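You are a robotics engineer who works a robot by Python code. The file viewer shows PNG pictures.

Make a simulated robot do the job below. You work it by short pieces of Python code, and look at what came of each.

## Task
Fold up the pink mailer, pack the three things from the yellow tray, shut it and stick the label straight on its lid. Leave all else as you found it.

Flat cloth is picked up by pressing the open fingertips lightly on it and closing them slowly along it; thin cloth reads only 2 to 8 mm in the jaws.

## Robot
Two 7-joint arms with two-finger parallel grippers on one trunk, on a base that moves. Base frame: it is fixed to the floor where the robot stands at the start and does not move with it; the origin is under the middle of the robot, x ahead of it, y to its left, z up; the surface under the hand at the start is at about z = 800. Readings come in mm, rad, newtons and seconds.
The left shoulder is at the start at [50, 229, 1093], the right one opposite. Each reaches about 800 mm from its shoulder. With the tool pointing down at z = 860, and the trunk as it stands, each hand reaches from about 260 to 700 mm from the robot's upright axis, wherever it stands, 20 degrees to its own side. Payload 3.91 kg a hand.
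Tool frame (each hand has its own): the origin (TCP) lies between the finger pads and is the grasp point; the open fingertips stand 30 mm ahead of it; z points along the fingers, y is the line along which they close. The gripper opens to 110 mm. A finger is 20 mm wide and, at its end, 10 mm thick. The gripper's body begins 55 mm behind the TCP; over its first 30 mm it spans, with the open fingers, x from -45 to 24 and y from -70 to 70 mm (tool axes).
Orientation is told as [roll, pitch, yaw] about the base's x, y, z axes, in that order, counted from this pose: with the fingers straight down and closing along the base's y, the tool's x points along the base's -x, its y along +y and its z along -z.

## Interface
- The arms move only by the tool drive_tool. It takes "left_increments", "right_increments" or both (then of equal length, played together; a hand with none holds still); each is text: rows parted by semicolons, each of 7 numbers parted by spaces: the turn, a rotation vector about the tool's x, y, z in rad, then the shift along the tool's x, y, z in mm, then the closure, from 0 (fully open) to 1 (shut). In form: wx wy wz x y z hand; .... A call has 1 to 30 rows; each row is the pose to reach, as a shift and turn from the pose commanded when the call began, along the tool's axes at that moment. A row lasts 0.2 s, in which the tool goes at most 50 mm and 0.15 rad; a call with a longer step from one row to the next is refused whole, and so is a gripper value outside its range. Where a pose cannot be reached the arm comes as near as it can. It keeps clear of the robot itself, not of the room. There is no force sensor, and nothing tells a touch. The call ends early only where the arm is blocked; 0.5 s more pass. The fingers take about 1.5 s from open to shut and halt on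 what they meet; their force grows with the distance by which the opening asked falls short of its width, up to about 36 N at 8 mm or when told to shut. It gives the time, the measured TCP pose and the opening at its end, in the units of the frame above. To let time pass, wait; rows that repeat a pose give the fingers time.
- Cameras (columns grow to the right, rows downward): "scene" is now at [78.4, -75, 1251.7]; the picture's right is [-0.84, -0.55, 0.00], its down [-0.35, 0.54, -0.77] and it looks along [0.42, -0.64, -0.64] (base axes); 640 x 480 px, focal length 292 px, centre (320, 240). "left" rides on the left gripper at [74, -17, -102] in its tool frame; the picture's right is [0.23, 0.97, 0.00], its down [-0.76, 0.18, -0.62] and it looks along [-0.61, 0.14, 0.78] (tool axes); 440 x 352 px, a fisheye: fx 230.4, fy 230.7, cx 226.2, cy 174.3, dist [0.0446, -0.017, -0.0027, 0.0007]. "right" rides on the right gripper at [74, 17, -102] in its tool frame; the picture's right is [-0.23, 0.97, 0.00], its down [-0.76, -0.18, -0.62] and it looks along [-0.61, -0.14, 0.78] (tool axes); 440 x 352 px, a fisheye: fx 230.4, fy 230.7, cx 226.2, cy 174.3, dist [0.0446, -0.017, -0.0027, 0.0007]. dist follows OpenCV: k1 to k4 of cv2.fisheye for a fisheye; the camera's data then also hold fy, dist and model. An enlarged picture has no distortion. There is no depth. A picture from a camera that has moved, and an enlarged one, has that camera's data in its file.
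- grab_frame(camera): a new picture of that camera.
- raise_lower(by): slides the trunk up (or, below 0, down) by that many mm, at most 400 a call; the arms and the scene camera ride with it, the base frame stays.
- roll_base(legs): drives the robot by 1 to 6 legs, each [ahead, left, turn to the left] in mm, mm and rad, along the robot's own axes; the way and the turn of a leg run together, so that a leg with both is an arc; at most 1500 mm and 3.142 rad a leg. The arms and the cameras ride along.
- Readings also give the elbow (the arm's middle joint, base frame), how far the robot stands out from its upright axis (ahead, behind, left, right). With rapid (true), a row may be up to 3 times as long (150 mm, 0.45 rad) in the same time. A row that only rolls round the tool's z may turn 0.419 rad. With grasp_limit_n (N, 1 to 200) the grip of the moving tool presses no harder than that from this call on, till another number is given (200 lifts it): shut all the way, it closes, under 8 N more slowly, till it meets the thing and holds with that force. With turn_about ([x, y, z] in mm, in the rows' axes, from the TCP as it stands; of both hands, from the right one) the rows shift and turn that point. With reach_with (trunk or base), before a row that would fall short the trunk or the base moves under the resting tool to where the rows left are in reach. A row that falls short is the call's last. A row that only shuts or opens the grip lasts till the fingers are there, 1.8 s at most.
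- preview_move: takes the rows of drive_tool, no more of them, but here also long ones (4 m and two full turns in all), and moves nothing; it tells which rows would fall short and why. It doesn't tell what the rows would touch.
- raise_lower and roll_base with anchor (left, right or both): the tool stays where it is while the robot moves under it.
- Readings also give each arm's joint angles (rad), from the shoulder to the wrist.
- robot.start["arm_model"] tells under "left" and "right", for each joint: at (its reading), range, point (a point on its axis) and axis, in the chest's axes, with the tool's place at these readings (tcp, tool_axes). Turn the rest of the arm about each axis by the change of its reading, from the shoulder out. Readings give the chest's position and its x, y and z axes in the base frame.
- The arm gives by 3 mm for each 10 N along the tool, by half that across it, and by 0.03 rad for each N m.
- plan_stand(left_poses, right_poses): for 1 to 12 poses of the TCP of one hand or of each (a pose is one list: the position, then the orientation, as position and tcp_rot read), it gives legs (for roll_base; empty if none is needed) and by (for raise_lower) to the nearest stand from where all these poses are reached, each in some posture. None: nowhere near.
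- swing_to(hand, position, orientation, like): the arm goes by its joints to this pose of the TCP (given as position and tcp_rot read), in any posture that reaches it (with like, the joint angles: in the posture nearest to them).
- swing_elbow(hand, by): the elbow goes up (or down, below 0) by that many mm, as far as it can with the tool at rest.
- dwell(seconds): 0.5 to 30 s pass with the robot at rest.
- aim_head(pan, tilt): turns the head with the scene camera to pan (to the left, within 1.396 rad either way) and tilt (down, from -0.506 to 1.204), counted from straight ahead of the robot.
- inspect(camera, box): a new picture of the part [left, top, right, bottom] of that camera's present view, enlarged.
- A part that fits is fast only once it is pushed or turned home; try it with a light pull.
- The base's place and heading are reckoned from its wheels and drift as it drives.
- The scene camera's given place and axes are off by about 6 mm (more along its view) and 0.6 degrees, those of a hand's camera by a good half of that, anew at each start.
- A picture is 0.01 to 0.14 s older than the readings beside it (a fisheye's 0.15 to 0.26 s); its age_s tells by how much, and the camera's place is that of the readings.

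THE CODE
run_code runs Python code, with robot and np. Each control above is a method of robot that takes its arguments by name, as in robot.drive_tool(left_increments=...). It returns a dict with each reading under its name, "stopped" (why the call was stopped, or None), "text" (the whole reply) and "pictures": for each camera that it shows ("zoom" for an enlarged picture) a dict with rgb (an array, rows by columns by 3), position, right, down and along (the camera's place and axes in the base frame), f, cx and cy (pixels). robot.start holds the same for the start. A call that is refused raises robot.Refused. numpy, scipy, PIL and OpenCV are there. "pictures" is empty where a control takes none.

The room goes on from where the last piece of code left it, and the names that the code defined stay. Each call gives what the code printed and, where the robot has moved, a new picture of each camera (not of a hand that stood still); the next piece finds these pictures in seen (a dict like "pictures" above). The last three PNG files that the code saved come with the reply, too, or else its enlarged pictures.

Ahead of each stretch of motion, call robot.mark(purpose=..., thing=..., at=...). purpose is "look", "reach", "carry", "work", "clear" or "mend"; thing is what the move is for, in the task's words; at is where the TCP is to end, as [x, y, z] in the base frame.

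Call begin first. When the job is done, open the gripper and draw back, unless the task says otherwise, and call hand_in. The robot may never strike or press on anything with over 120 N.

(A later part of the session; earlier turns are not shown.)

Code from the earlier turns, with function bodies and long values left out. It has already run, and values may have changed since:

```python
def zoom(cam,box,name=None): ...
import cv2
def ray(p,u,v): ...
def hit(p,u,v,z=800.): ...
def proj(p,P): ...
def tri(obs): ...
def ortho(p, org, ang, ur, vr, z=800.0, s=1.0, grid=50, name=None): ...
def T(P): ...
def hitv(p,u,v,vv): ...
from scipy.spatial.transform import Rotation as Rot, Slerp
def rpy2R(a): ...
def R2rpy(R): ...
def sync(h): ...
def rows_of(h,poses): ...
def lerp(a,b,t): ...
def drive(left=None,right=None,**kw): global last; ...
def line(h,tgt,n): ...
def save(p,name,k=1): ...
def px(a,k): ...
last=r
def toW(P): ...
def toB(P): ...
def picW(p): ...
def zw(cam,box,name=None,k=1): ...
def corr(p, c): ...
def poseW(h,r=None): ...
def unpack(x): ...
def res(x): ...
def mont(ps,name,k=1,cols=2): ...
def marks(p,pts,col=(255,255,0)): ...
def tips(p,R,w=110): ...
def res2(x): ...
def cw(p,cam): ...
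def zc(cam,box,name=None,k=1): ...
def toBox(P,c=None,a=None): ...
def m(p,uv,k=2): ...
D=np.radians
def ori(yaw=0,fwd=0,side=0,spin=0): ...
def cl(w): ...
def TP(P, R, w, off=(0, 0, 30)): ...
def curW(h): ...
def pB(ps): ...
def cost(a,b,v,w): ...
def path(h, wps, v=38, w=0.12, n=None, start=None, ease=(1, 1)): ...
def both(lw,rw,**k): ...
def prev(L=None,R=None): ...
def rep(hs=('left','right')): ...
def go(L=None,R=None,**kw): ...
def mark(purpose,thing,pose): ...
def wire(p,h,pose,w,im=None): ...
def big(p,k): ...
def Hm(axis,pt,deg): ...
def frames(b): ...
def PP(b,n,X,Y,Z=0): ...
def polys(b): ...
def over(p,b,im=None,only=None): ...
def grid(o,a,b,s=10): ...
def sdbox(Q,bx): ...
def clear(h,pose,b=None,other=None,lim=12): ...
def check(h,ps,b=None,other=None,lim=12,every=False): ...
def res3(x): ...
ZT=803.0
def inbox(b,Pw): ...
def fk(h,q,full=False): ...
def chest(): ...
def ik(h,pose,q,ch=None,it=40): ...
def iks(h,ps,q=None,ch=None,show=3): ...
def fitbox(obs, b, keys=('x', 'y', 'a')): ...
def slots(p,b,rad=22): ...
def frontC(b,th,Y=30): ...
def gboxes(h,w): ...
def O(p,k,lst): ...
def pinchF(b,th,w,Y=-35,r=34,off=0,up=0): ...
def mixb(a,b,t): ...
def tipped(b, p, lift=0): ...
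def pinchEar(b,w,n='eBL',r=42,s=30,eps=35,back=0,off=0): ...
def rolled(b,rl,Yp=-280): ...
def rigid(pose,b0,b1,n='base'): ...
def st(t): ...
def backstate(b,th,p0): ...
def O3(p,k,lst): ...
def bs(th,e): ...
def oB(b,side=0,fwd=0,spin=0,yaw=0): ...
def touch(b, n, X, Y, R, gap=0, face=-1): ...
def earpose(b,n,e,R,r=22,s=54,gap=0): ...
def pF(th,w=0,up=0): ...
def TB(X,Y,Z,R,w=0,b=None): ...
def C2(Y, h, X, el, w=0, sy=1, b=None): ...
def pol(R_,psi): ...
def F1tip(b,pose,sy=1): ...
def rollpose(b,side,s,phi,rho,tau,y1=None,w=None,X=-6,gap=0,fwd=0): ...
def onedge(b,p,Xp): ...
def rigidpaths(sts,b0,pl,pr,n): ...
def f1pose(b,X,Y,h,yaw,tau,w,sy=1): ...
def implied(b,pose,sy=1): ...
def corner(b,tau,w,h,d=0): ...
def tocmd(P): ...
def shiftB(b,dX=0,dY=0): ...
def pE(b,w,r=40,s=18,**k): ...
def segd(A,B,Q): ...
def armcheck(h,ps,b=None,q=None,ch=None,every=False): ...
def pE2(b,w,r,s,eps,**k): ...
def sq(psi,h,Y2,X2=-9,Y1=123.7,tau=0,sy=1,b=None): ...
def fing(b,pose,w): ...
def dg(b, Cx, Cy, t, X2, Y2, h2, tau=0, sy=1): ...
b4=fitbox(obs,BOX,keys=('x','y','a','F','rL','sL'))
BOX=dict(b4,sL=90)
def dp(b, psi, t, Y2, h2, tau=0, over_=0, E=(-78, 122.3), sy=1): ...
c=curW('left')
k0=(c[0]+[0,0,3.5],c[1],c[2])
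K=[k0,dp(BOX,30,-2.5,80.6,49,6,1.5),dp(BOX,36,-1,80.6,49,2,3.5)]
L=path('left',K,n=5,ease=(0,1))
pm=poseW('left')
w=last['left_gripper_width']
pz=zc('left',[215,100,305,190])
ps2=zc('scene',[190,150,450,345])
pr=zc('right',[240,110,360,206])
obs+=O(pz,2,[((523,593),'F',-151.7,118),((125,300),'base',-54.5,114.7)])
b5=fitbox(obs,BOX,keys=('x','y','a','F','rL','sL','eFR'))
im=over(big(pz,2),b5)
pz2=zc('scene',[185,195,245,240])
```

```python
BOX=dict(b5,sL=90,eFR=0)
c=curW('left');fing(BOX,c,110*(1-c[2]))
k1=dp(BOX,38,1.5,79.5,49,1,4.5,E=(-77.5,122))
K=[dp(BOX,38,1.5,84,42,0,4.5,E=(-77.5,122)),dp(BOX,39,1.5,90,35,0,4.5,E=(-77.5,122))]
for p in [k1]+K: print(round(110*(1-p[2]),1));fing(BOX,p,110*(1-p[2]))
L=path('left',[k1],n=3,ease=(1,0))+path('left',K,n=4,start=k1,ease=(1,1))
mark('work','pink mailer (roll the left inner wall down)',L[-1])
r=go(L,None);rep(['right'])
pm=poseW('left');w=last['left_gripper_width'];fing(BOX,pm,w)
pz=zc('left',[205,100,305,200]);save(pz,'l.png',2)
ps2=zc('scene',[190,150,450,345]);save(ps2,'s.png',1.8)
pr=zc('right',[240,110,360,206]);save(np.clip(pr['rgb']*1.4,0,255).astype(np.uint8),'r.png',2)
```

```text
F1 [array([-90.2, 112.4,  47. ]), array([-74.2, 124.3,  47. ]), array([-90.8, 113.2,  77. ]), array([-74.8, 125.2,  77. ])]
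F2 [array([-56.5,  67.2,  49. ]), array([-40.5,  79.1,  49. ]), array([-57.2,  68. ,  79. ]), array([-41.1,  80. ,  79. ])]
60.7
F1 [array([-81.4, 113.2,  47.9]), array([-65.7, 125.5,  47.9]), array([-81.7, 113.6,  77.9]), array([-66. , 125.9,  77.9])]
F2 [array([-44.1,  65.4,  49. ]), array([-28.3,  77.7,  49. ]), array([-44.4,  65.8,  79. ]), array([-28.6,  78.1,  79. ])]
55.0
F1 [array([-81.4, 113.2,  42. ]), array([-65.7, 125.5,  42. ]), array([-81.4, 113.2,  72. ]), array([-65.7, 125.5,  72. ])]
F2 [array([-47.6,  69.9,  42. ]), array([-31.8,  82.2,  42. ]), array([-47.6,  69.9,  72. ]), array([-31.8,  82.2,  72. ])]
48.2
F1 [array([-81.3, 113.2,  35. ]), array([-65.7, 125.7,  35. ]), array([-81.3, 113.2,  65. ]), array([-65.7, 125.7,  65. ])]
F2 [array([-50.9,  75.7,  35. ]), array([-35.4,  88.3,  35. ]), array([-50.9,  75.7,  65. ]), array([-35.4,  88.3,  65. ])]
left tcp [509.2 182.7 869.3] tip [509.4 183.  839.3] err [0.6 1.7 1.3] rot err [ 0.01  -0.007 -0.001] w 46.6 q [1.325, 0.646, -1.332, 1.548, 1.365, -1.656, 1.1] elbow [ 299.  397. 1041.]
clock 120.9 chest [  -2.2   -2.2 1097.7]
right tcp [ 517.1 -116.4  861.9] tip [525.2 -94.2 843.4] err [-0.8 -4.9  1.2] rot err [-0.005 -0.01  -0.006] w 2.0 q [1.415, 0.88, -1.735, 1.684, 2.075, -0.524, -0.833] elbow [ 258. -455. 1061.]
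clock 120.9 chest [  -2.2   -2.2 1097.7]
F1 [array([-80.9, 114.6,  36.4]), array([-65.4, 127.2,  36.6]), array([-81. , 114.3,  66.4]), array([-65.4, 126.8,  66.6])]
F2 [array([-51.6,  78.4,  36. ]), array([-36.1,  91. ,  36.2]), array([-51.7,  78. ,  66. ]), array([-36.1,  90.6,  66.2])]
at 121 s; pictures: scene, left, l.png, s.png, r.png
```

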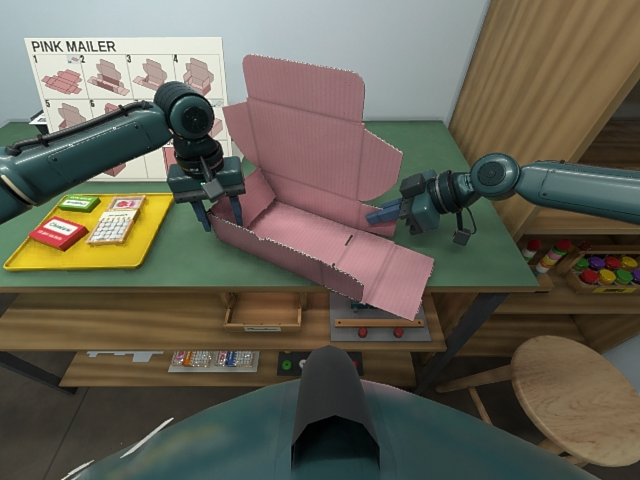

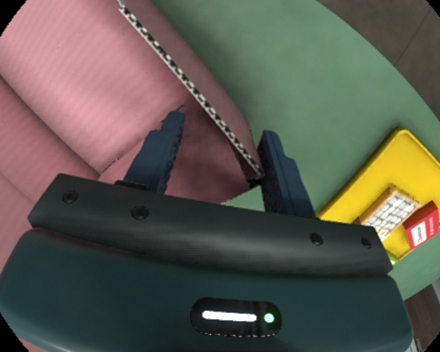

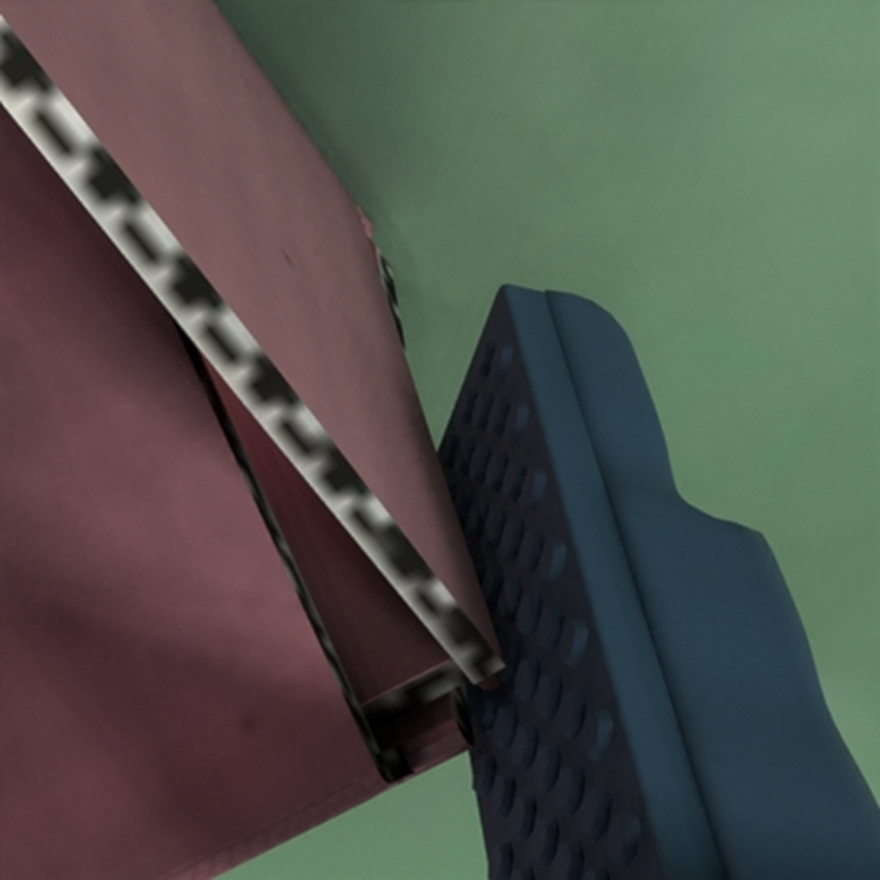

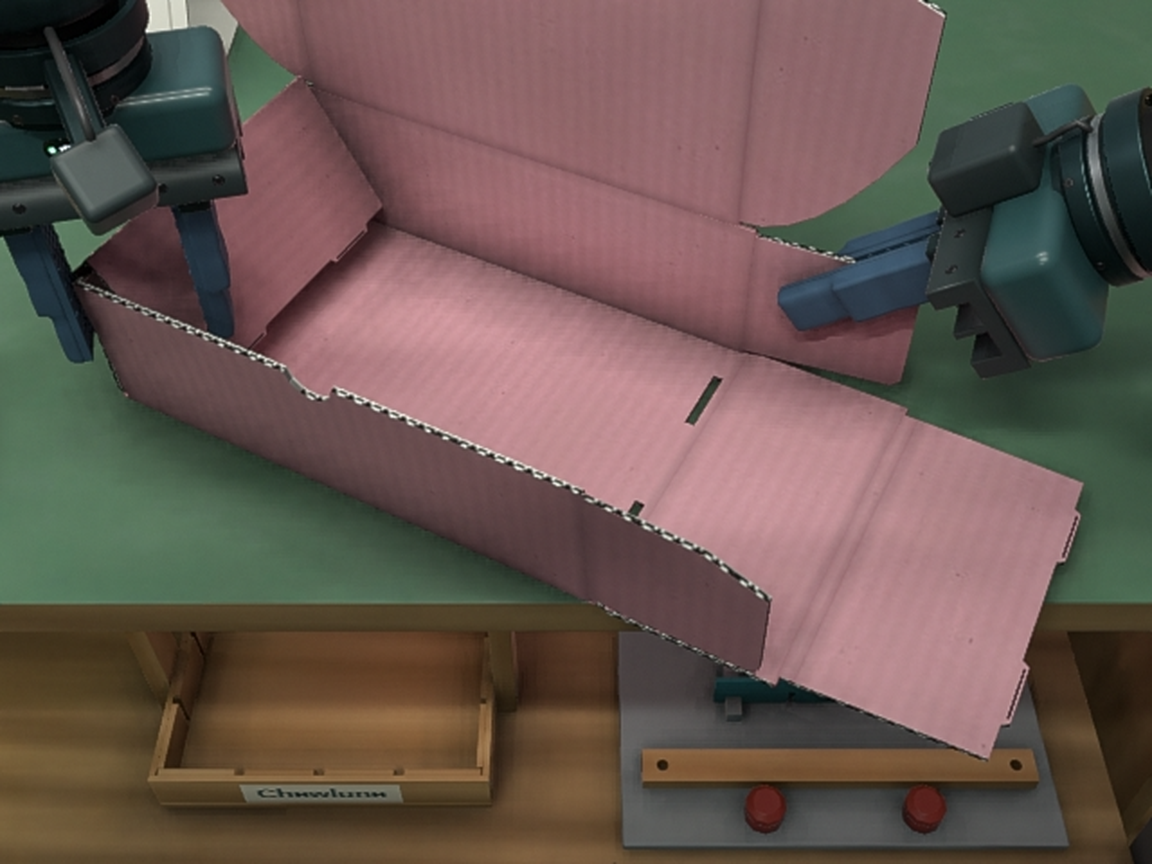

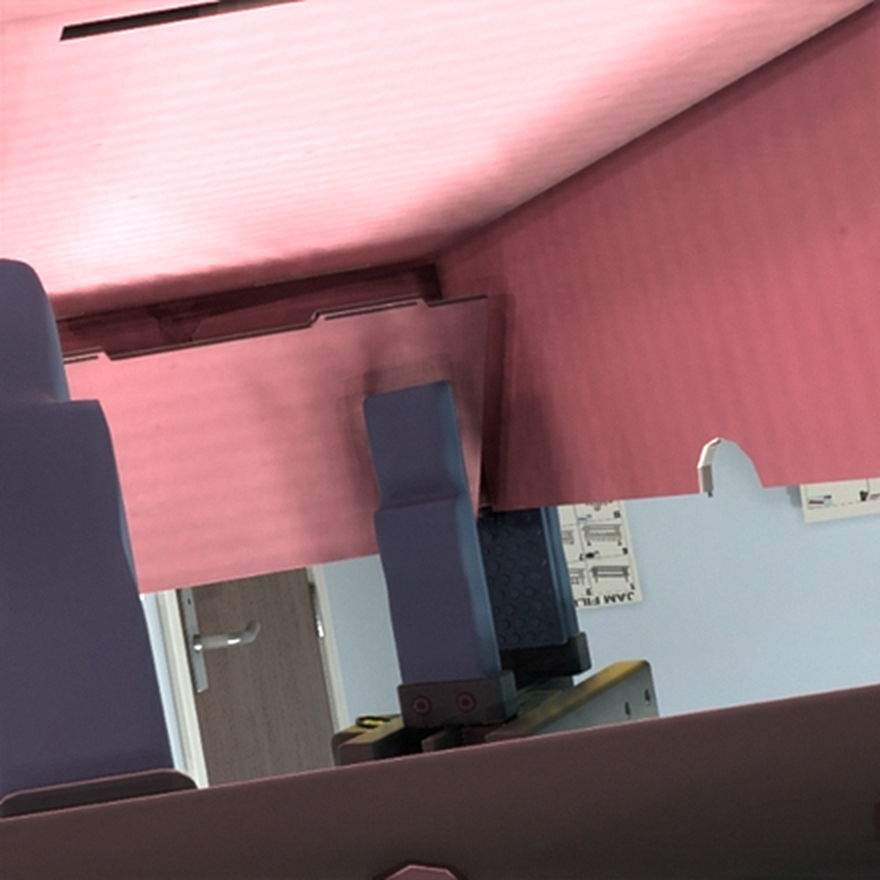

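```python
obs=O(ps2,1.8,[((703,400),'base',40.6,-114.7),((1083,484),'rR',71.3,-277),((988,758),'rR',-71.3,-277),((744,352),'base',77,-119),((382,208),'rL',71.3,277),((78,279),'F',-151.7,119),((769,599),'eFR',-133.5,-191.2)])
obs+=O(pz,2,[((476,683),'F',-151.7,118)])
b6=fitbox(obs,dict(BOX,rL=150),keys=('x','y','a','F','rL'))
fing(b6,pm,w);c=curW('left');fing(b6,c,110*(1-c[2]))
for nm,uv,h_ in(('F outer corner',(503,665),73.6),('F inner',(476,683),73.6),('sL front top outer',(470,745),75),('bottom corner',(385,255),-2)):
    P=hit(pz,*px(uv,2),ZT+h_);print(nm,inbox(b6,P).round(1),'tool',((P-pm[0])@pm[1]-[0,w/2,0]).round(1))
```

```text
{'x': 523.0, 'y': 64.2, 'a': -28.1, 'F': 85.8, 'rL': 148.2} resid [ 0.4 -0.4 -0.3  0.1 -0.2  0.8  0.2 -0.5 -0.  -0.  -2.3 -0.5  1.6  0.2 -1.   0.3]
F1 [array([-90.8, 109.4,  36.4]), array([-75.8, 122.5,  36.6]), array([-90.9, 109. ,  66.4]), array([-75.8, 122.2,  66.6])]
F2 [array([-60.2,  74.3,  36. ]), array([-45.1,  87.4,  36.2]), array([-60.2,  73.9,  66. ]), array([-45.2,  87.1,  66.2])]
F1 [array([-91.1, 107.9,  35. ]), array([-76.1, 121.1,  35. ]), array([-91.1, 107.9,  65. ]), array([-76.1, 121.1,  65. ])]
F2 [array([-59.4,  71.6,  35. ]), array([-44.3,  84.8,  35. ]), array([-59.4,  71.6,  65. ]), array([-44.3,  84.8,  65. ])]
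F outer corner [-84.7 118.1  73.6] tool [-0.7  2.8 -7.1]
F inner [-82.5 118.4  73.6] tool [-2.6  1.6 -7.1]
sL front top outer [-79.9 121.7  75. ] tool [-6.7  2.4 -8.4]
bottom corner [-79.1 124.8  -2. ] tool [-8.6  3.5 68.6]
at 121 s; pictures: none, as the robot has not moved
```

```python
BOX=b6
c=curW('left');w0=110*(1-c[2]);Pc=c[0]+c[1]@[0,w0/2,30-(73.6-35)]
def lean(th,h,w_,back=0):
    R=c[1]@Rot.from_euler('y',-D(th)).as_matrix();return TP(Pc+c[1][:,1]*back,R,w_,(0,w_/2,30-(73.6-h)/np.cos(D(th))))
K=[lean(5,31,39,.5),lean(10,27,28,1),lean(12,26,19,1),lean(12,26,15.5,1)]
for p in K: print(round(110*(1-p[2]),1),implied(BOX,p));fing(BOX,p,110*(1-p[2]))
L=path('left',K[:3],n=5)+[K[3],K[3]]
iks('left',L);check('left',L,dict(BOX,rL=180),lim=3)
```

```text
39.0 (np.float64(156.5), 49, -48)
F1 [array([-88.6, 110.7,  30.1]), array([-73.6, 123.9,  31.9]), array([-90.6, 109. ,  60. ]), array([-75.6, 122.1,  61.8])]
F2 [array([-62.9,  81.4,  30.1]), array([-48. ,  94.5,  31.9]), array([-64.9,  79.7,  60. ]), array([-49.9,  92.8,  61.8])]
28.0 (np.float64(170.5), 47, -52)
F1 [array([-85.5, 114.1,  25.3]), array([-70.7, 127.1,  28.7]), array([-89.4, 110.7,  54.8]), array([-74.6, 123.7,  58.3])]
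F2 [array([-67.1,  93.1,  25.3]), array([-52.2, 106. ,  28.7]), array([-71. ,  89.6,  54.8]), array([-56.2, 102.6,  58.3])]
19.0 (np.float64(180.0), 47, -57)
F1 [array([-84. , 115.4,  23.9]), array([-69.3, 128.3,  28.1]), array([-88.7, 111.3,  53.3]), array([-74. , 124.2,  57.4])]
F2 [array([-71.5, 101.1,  23.9]), array([-56.8, 114. ,  28.1]), array([-76.2,  97. ,  53.3]), array([-61.5, 109.9,  57.4])]
15.5 (np.float64(183.5), 47, -59)
F1 [array([-84. , 115.4,  23.9]), array([-69.3, 128.3,  28.1]), array([-88.7, 111.3,  53.3]), array([-74. , 124.2,  57.4])]
F2 [array([-73.8, 103.8,  23.9]), array([-59.1, 116.7,  28.1]), array([-78.5,  99.7,  53.3]), array([-63.8, 112.6,  57.4])]
0 [ 1.32  0.66 -1.34  1.57  1.34 -1.63  1.11] 0.0 0.0 elb [ 298.  401. 1038.] wr [ 503.  181. 1056.]
3 [ 1.29  0.73 -1.36  1.71  1.19 -1.54  1.18] 0.0 0.0 elb [ 283.  419. 1035.] wr [ 473.  187. 1045.]
6 [ 1.29  0.74 -1.37  1.72  1.18 -1.53  1.18] 0.0 0.0 elb [ 280.  423. 1035.] wr [ 470.  190. 1044.]
left min margin (np.float64(0.37), 'j6', 0) worst err 0.0
left 7 rows; nearest: {'tip+/F': (-1.7, 0), 'fin+/F': (-2.6, 0), 'tip+/eFL': (-1.7, 0), 'fin+/eFL': (-2.5, 0), 'tip+/sL': (-1.5, 0), 'fin+/sL': (-1.5, 0), 'fin+/tL': (2.4, 0), 'fin-/F': (0.5, 5), 'tip-/rL': (0.6, 5), 'tip-/eFL': (2.0, 5), 'fin-/rL': (2.1, 5)}
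at 121 s; pictures: none, as the robot has not moved
```

```python
L=path('left',K[:2]+[lean(13,26,17,1)],n=5);L+=[L[-1]]
mark('work','pink mailer (press the left inner wall out against the ears)',L[-1])
r=go(L,None);rep(['right']);print(r['text'])
pm=poseW('left');w=last['left_gripper_width'];fing(BOX,pm,w)
pz=zc('left',[190,90,300,210]);save(pz,'l.png',2)
ps2=zc('scene',[180,160,300,260]);save(ps2,'s.png',1.6)
pr=zc('right',[240,110,340,190]);save(np.clip(pr['rgb']*1.6,0,255).astype(np.uint8),'r.png',2)
```

```text
left tcp [510.4 197.4 862.9] tip [516.9 198.9 833.7] err [ 1.4 -0.8  4.7] rot err [-0.003  0.001  0.002] w 20.1 q [1.292, 0.744, -1.356, 1.733, 1.164, -1.539, 1.189] elbow [ 282.  424. 1033.]
clock 122.6 chest [  -2.2   -2.5 1097.7]
right tcp [ 518.3 -113.8  861.5] tip [526.3 -91.6 843. ] err [ 0.4 -2.3  0.8] rot err [-0.006 -0.01  -0.003] w 2.0 q [1.415, 0.876, -1.737, 1.686, 2.073, -0.522, -0.833] elbow [ 260. -458. 1062.]
clock 122.6 chest [  -2.2   -2.5 1097.7]
clock: 122.6
left_position: [487.7, -346.7, 862.9]
left_tcp_rot: [-0.003, -0.225, -0.167]
left_gripper_width: 20.1
left_joint angles: [1.292, 0.744, -1.356, 1.733, 1.164, -1.539, 1.189]
left_elbow: [365.3, -49.6, 1033.4]
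right_position: [374.4, -636.7, 861.5]
right_tcp_rot: [-0.018, -0.905, 0.85]
right_gripper_width: 2.0
right_joint angles: [1.415, 0.876, -1.737, 1.686, 2.073, -0.522, -0.833]
right_elbow: [3.1, -854.1, 1062.5]
left joints allow a turn about the tool's z of: [4.189, -2.094]
trunk travel left (down, up): [-318.0, 185.0]
robot x, y, heading: [-59.2, -330.7, -0.398]
stands out: [562.0, 295.0, 491.0, 521.0]
chest position: [-62.3, -332.3, 1097.7]
chest axes: [[0.9223, -0.3866, 0.0007], [0.3866, 0.9223, 0.0005], [-0.0008, -0.0002, 1.0]]
head pan, tilt: [-0.002, 0.848]
F1 [array([-82.8, 117. ,  28.4]), array([-68.1, 129.9,  32.9]), array([-87.9, 112.7,  57.6]), array([-73.2, 125.6,  62.1])]
F2 [array([-69.5, 101.9,  28.5]), array([-54.9, 114.8,  32.9]), array([-74.6,  97.6,  57.7]), array([-59.9, 110.5,  62.2])]
at 123 s; pictures: scene, left, l.png, s.png, r.png
```

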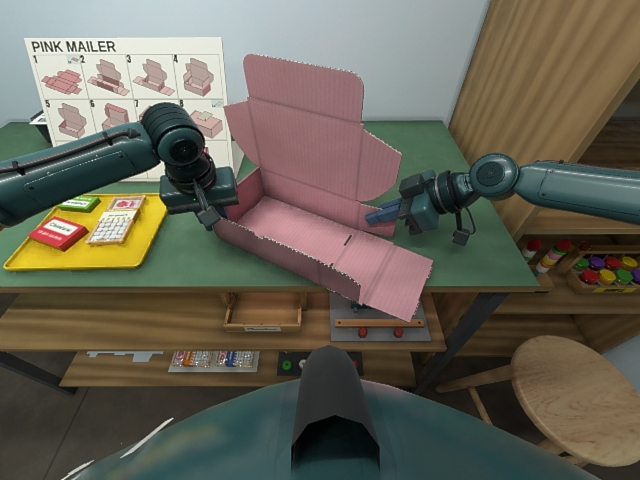

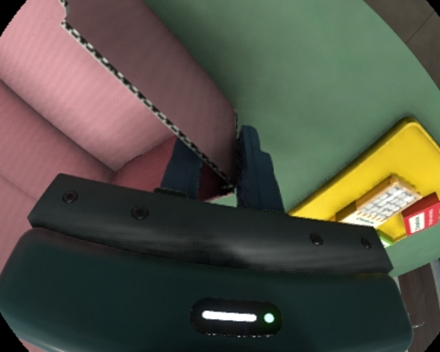

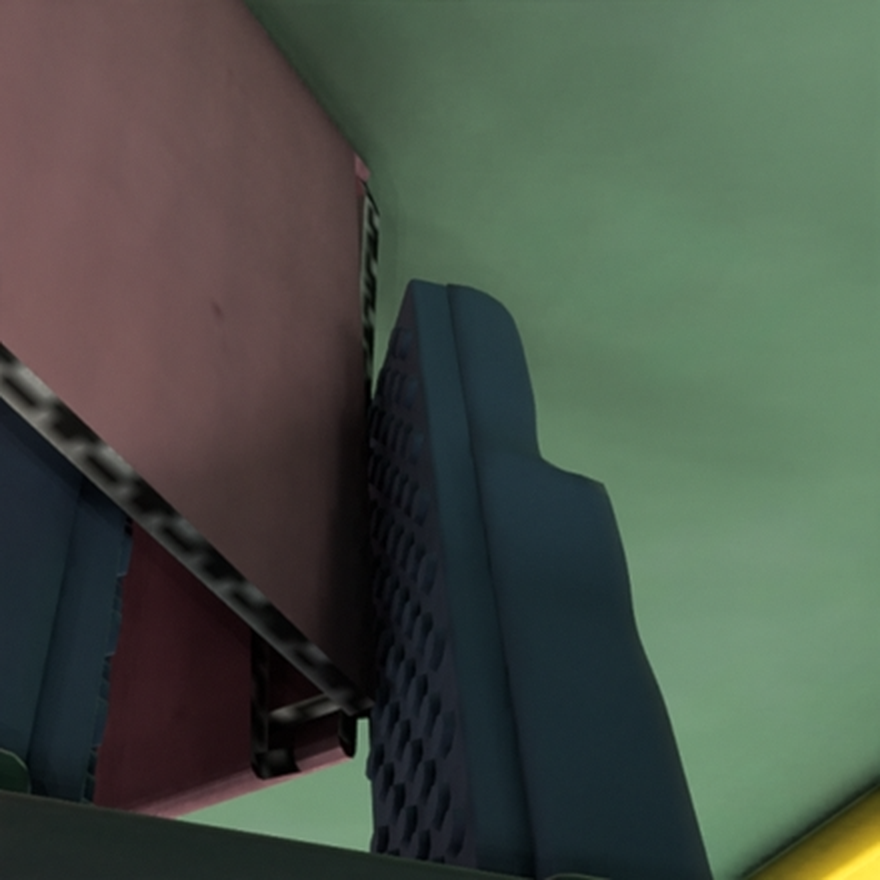

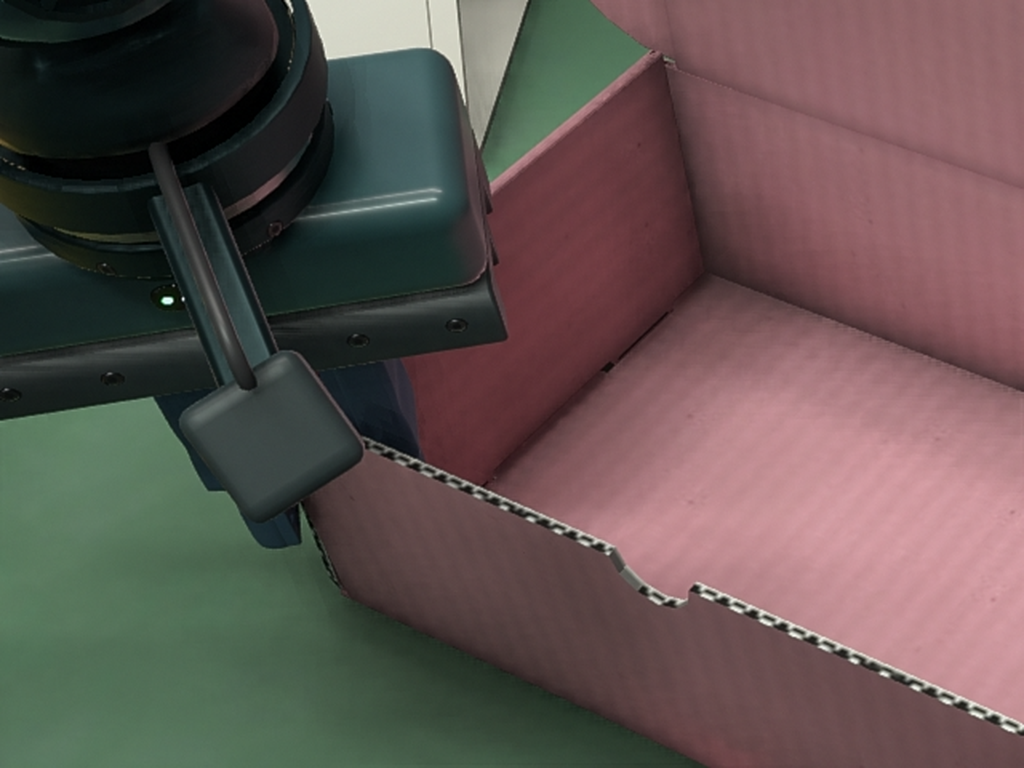

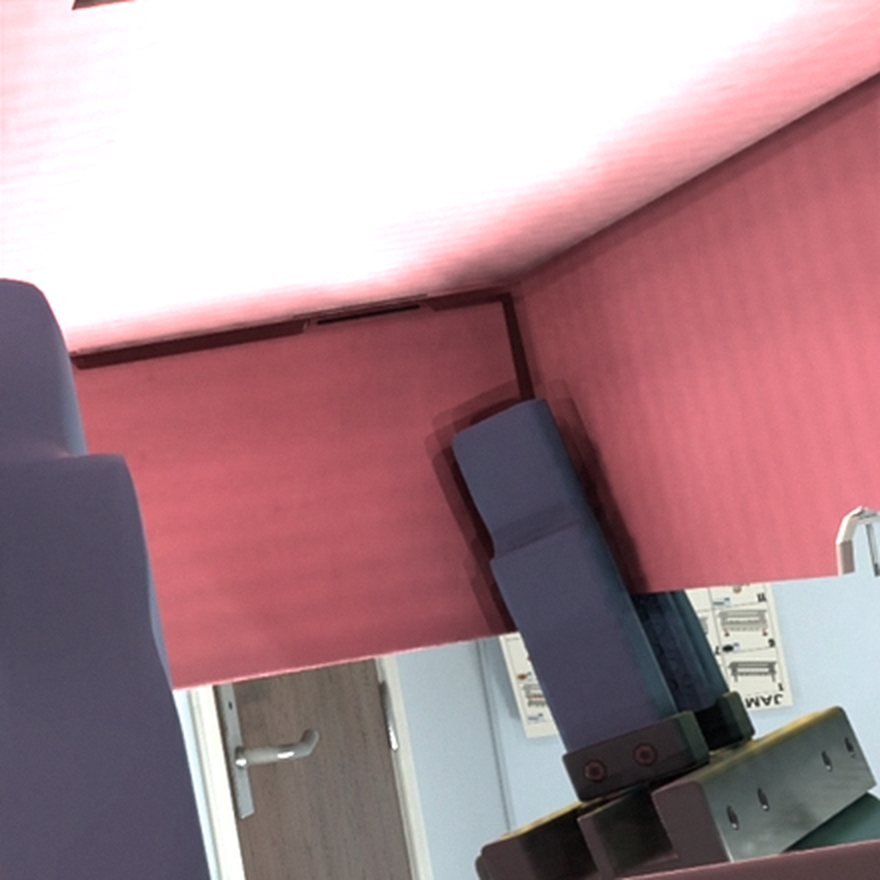

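```python
pz=zc('left',[210,160,260,200]);save(np.clip(pz['rgb']*1.6,0,255).astype(np.uint8),'l.png',2)
ps3=zc('scene',[228,186,276,222]);save(np.clip(ps3['rgb']*1.3,0,255).astype(np.uint8),'s.png',1.6)
pr=zc('right',[266,114,306,146]);save(np.clip(pr['rgb']*1.6,0,255).astype(np.uint8),'r.png',2)
```

```text
at 123 s; pictures: l.png, s.png, r.png
```

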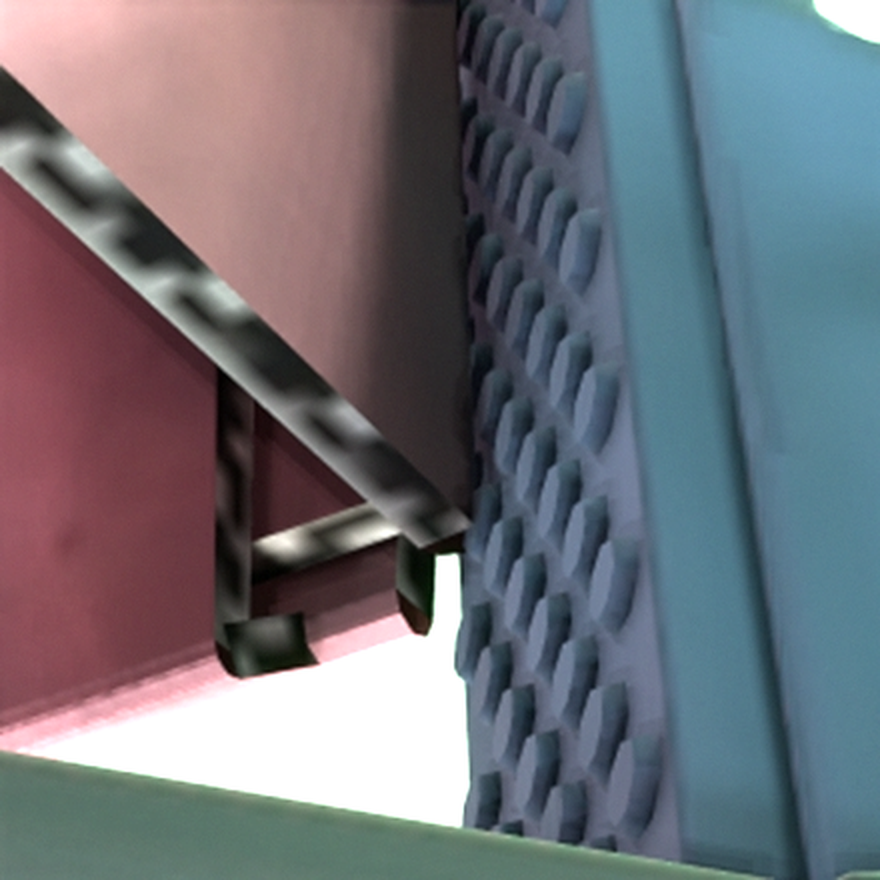

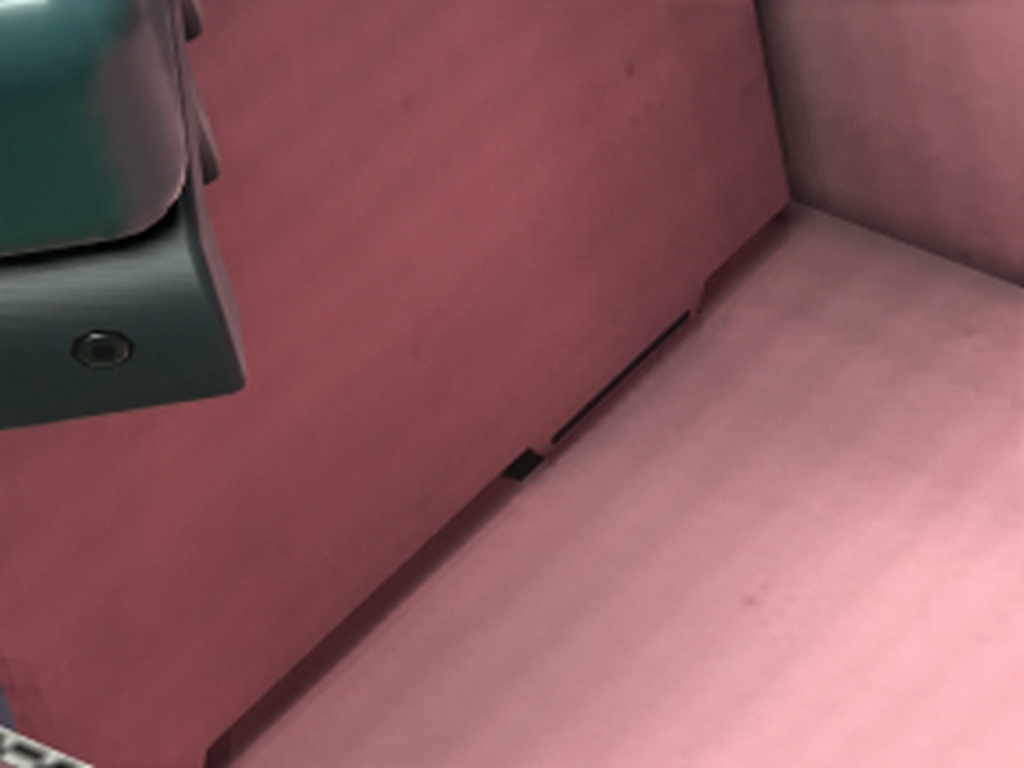

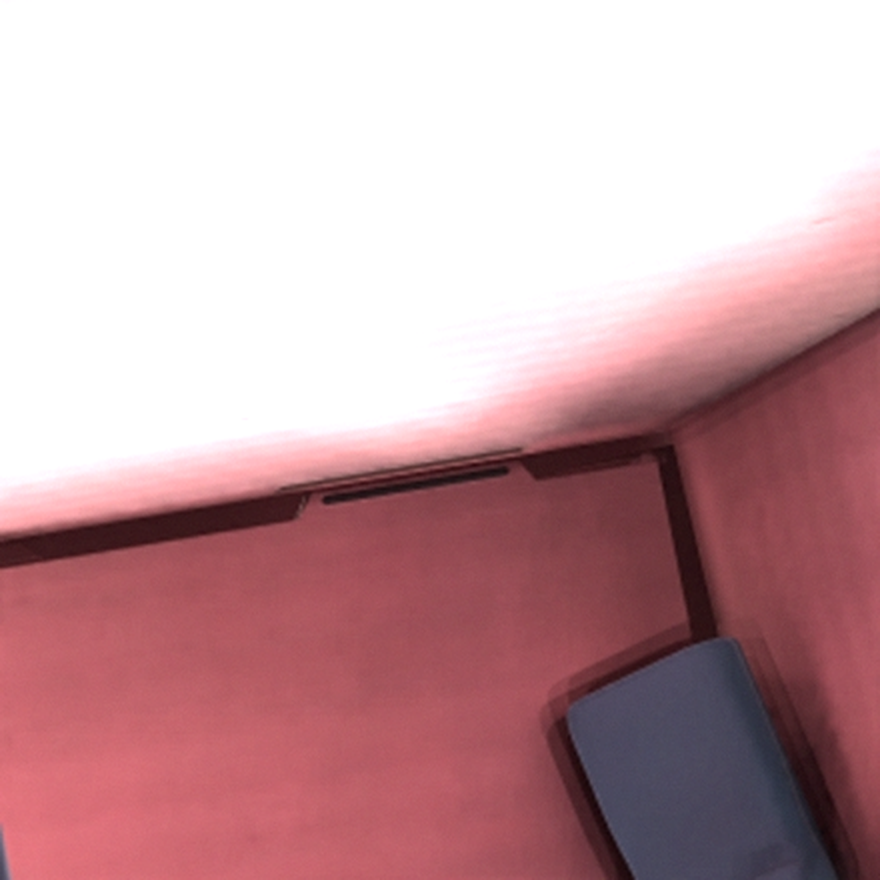

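```python
c=curW('left')
def dn(p,dz,cl_=None): return (p[0]+[0,0,-dz],p[1],p[2] if cl_ is None else cl_)
L=[dn(c,0,cl(10)),dn(c,2,cl(10)),dn(c,5,cl(10)),dn(c,7,cl(10))]
mark('work','pink mailer (press the left wall down so its tabs click)',L[-1])
r=go(L,None);rep(['right'])
pm=poseW('left');w=last['left_gripper_width'];fing(BOX,pm,w)
pz=zc('left',[200,160,260,208]);save(np.clip(pz['rgb']*1.6,0,255).astype(np.uint8),'l.png',2)
ps3=zc('scene',[228,186,276,222]);save(np.clip(ps3['rgb']*1.3,0,255).astype(np.uint8),'s.png',1.6)
pr=zc('right',[266,114,306,146]);save(np.clip(pr['rgb']*1.6,0,255).astype(np.uint8),'r.png',2)
```

```text
left tcp [509.6 197.3 863.2] tip [516.3 198.9 834. ] err [ 0.6 -0.9 12. ] rot err [-0.001 -0.005  0.017] w 18.9 q [1.306, 0.747, -1.381, 1.731, 1.168, -1.525, 1.208] elbow [ 279.  423. 1034.]
clock 123.9 chest [  -1.5   -3.1 1098.3]
right tcp [ 517.2 -114.   862.4] tip [525.3 -91.8 843.9] err [-0.7 -2.5  1.7] rot err [-0.006 -0.014 -0.002] w 2.0 q [1.415, 0.876, -1.737, 1.686, 2.072, -0.52, -0.834] elbow [ 258. -457. 1061.]
clock 123.9 chest [  -1.5   -3.1 1098.3]
F1 [array([-83. , 116.1,  28.7]), array([-68.5, 129.2,  33.3]), array([-88.1, 111.6,  57.9]), array([-73.7, 124.6,  62.5])]
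F2 [array([-70.3, 102.1,  28.7]), array([-55.9, 115.2,  33.3]), array([-75.4,  97.5,  57.9]), array([-61. , 110.6,  62.5])]
at 124 s; pictures: scene, l.png, s.png, r.png
```

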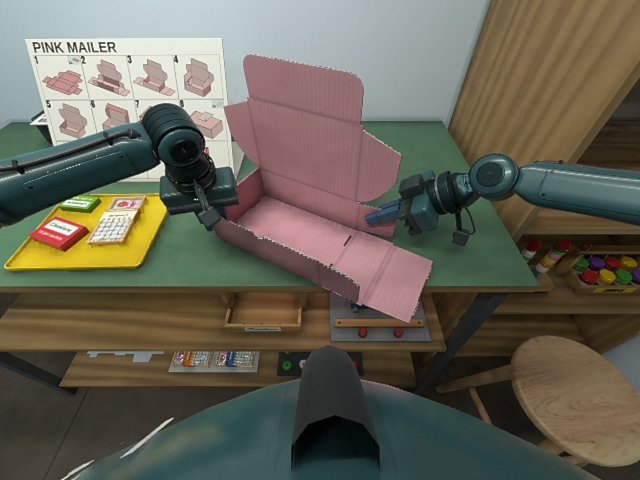

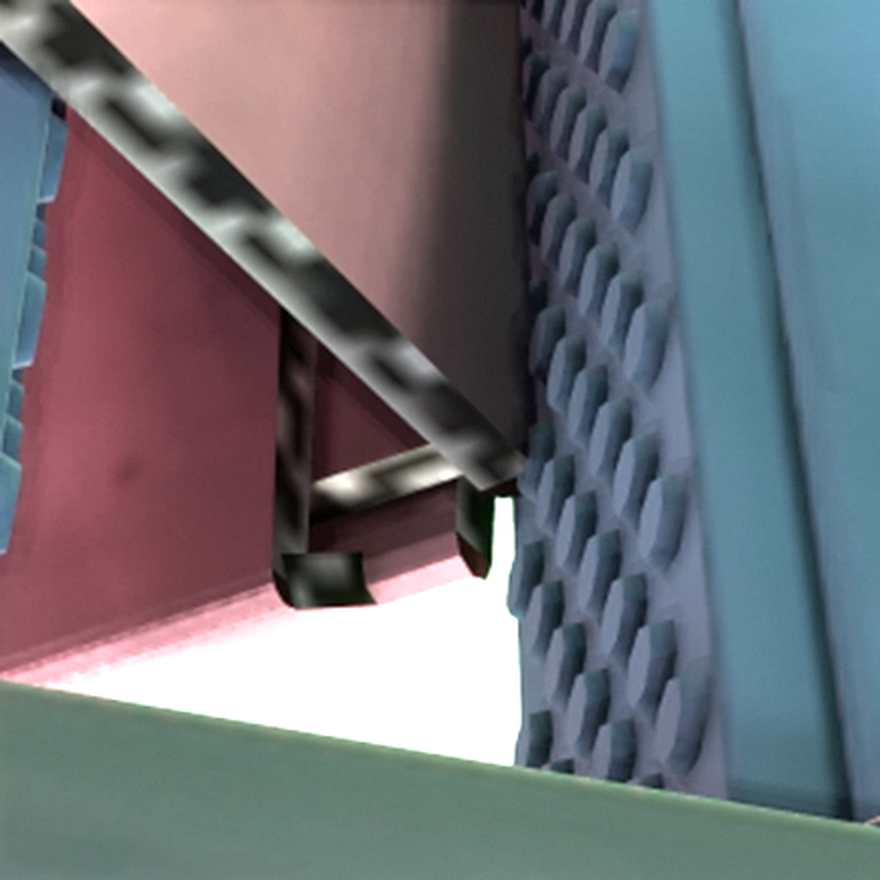

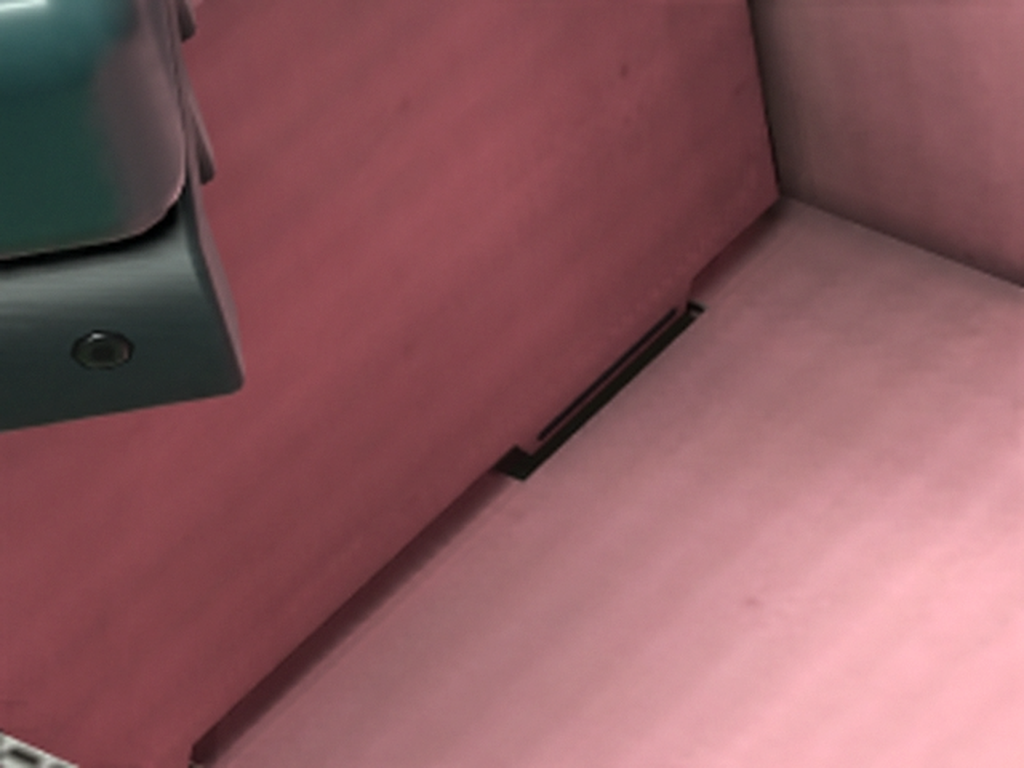

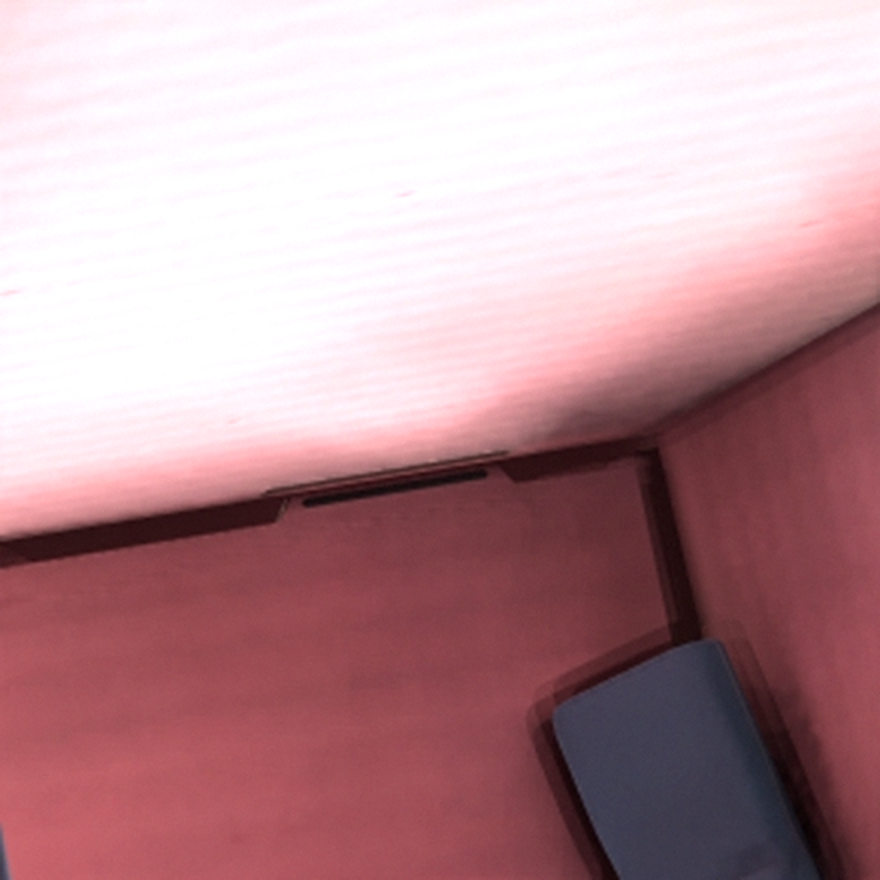

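```python
c=curW('left');tb=-c[1][:,0].copy();tb[2]=0;tb/=np.linalg.norm(tb)
k=(c[0]+tb*1.5,c[1],cl(16))
L=[k,(k[0]+c[1][:,2]*2,k[1],k[2]),(k[0]+c[1][:,2]*3,k[1],k[2])]
r=go(L,None);rep(['right'])
pm=poseW('left');w=last['left_gripper_width'];fing(BOX,pm,w)
pz=zc('left',[200,160,260,208]);save(np.clip(pz['rgb']*1.6,0,255).astype(np.uint8),'l.png',2)
ps3=zc('scene',[228,186,276,222]);save(np.clip(ps3['rgb']*1.3,0,255).astype(np.uint8),'s.png',1.6)
pr=zc('right',[266,114,306,146]);save(np.clip(pr['rgb']*1.6,0,255).astype(np.uint8),'r.png',2)
```

```text
left tcp [510.8 198.2 862.2] tip [517.5 199.6 833. ] err [-0.3 -0.5 13.9] rot err [-0.005 -0.002  0.007] w 19.0 q [1.306, 0.745, -1.379, 1.724, 1.173, -1.522, 1.192] elbow [ 282.  422. 1040.]
clock 124.8 chest [  -1.9   -3.2 1098.1]
right tcp [ 516.8 -114.   862.4] tip [524.8 -91.8 843.9] err [-1.1 -2.5  1.7] rot err [-0.006 -0.01  -0.002] w 2.0 q [1.415, 0.874, -1.737, 1.684, 2.073, -0.524, -0.833] elbow [ 258. -457. 1061.]
clock 124.8 chest [  -1.9   -3.2 1098.1]
F1 [array([-82.2, 117.4,  27.7]), array([-67.7, 130.4,  32.2]), array([-87.4, 113.1,  56.9]), array([-72.9, 126. ,  61.4])]
F2 [array([-69.6, 103.2,  27.8]), array([-55.1, 116.2,  32.3]), array([-74.8,  98.9,  57. ]), array([-60.3, 111.8,  61.5])]
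at 125 s; pictures: scene, l.png, s.png, r.png
```

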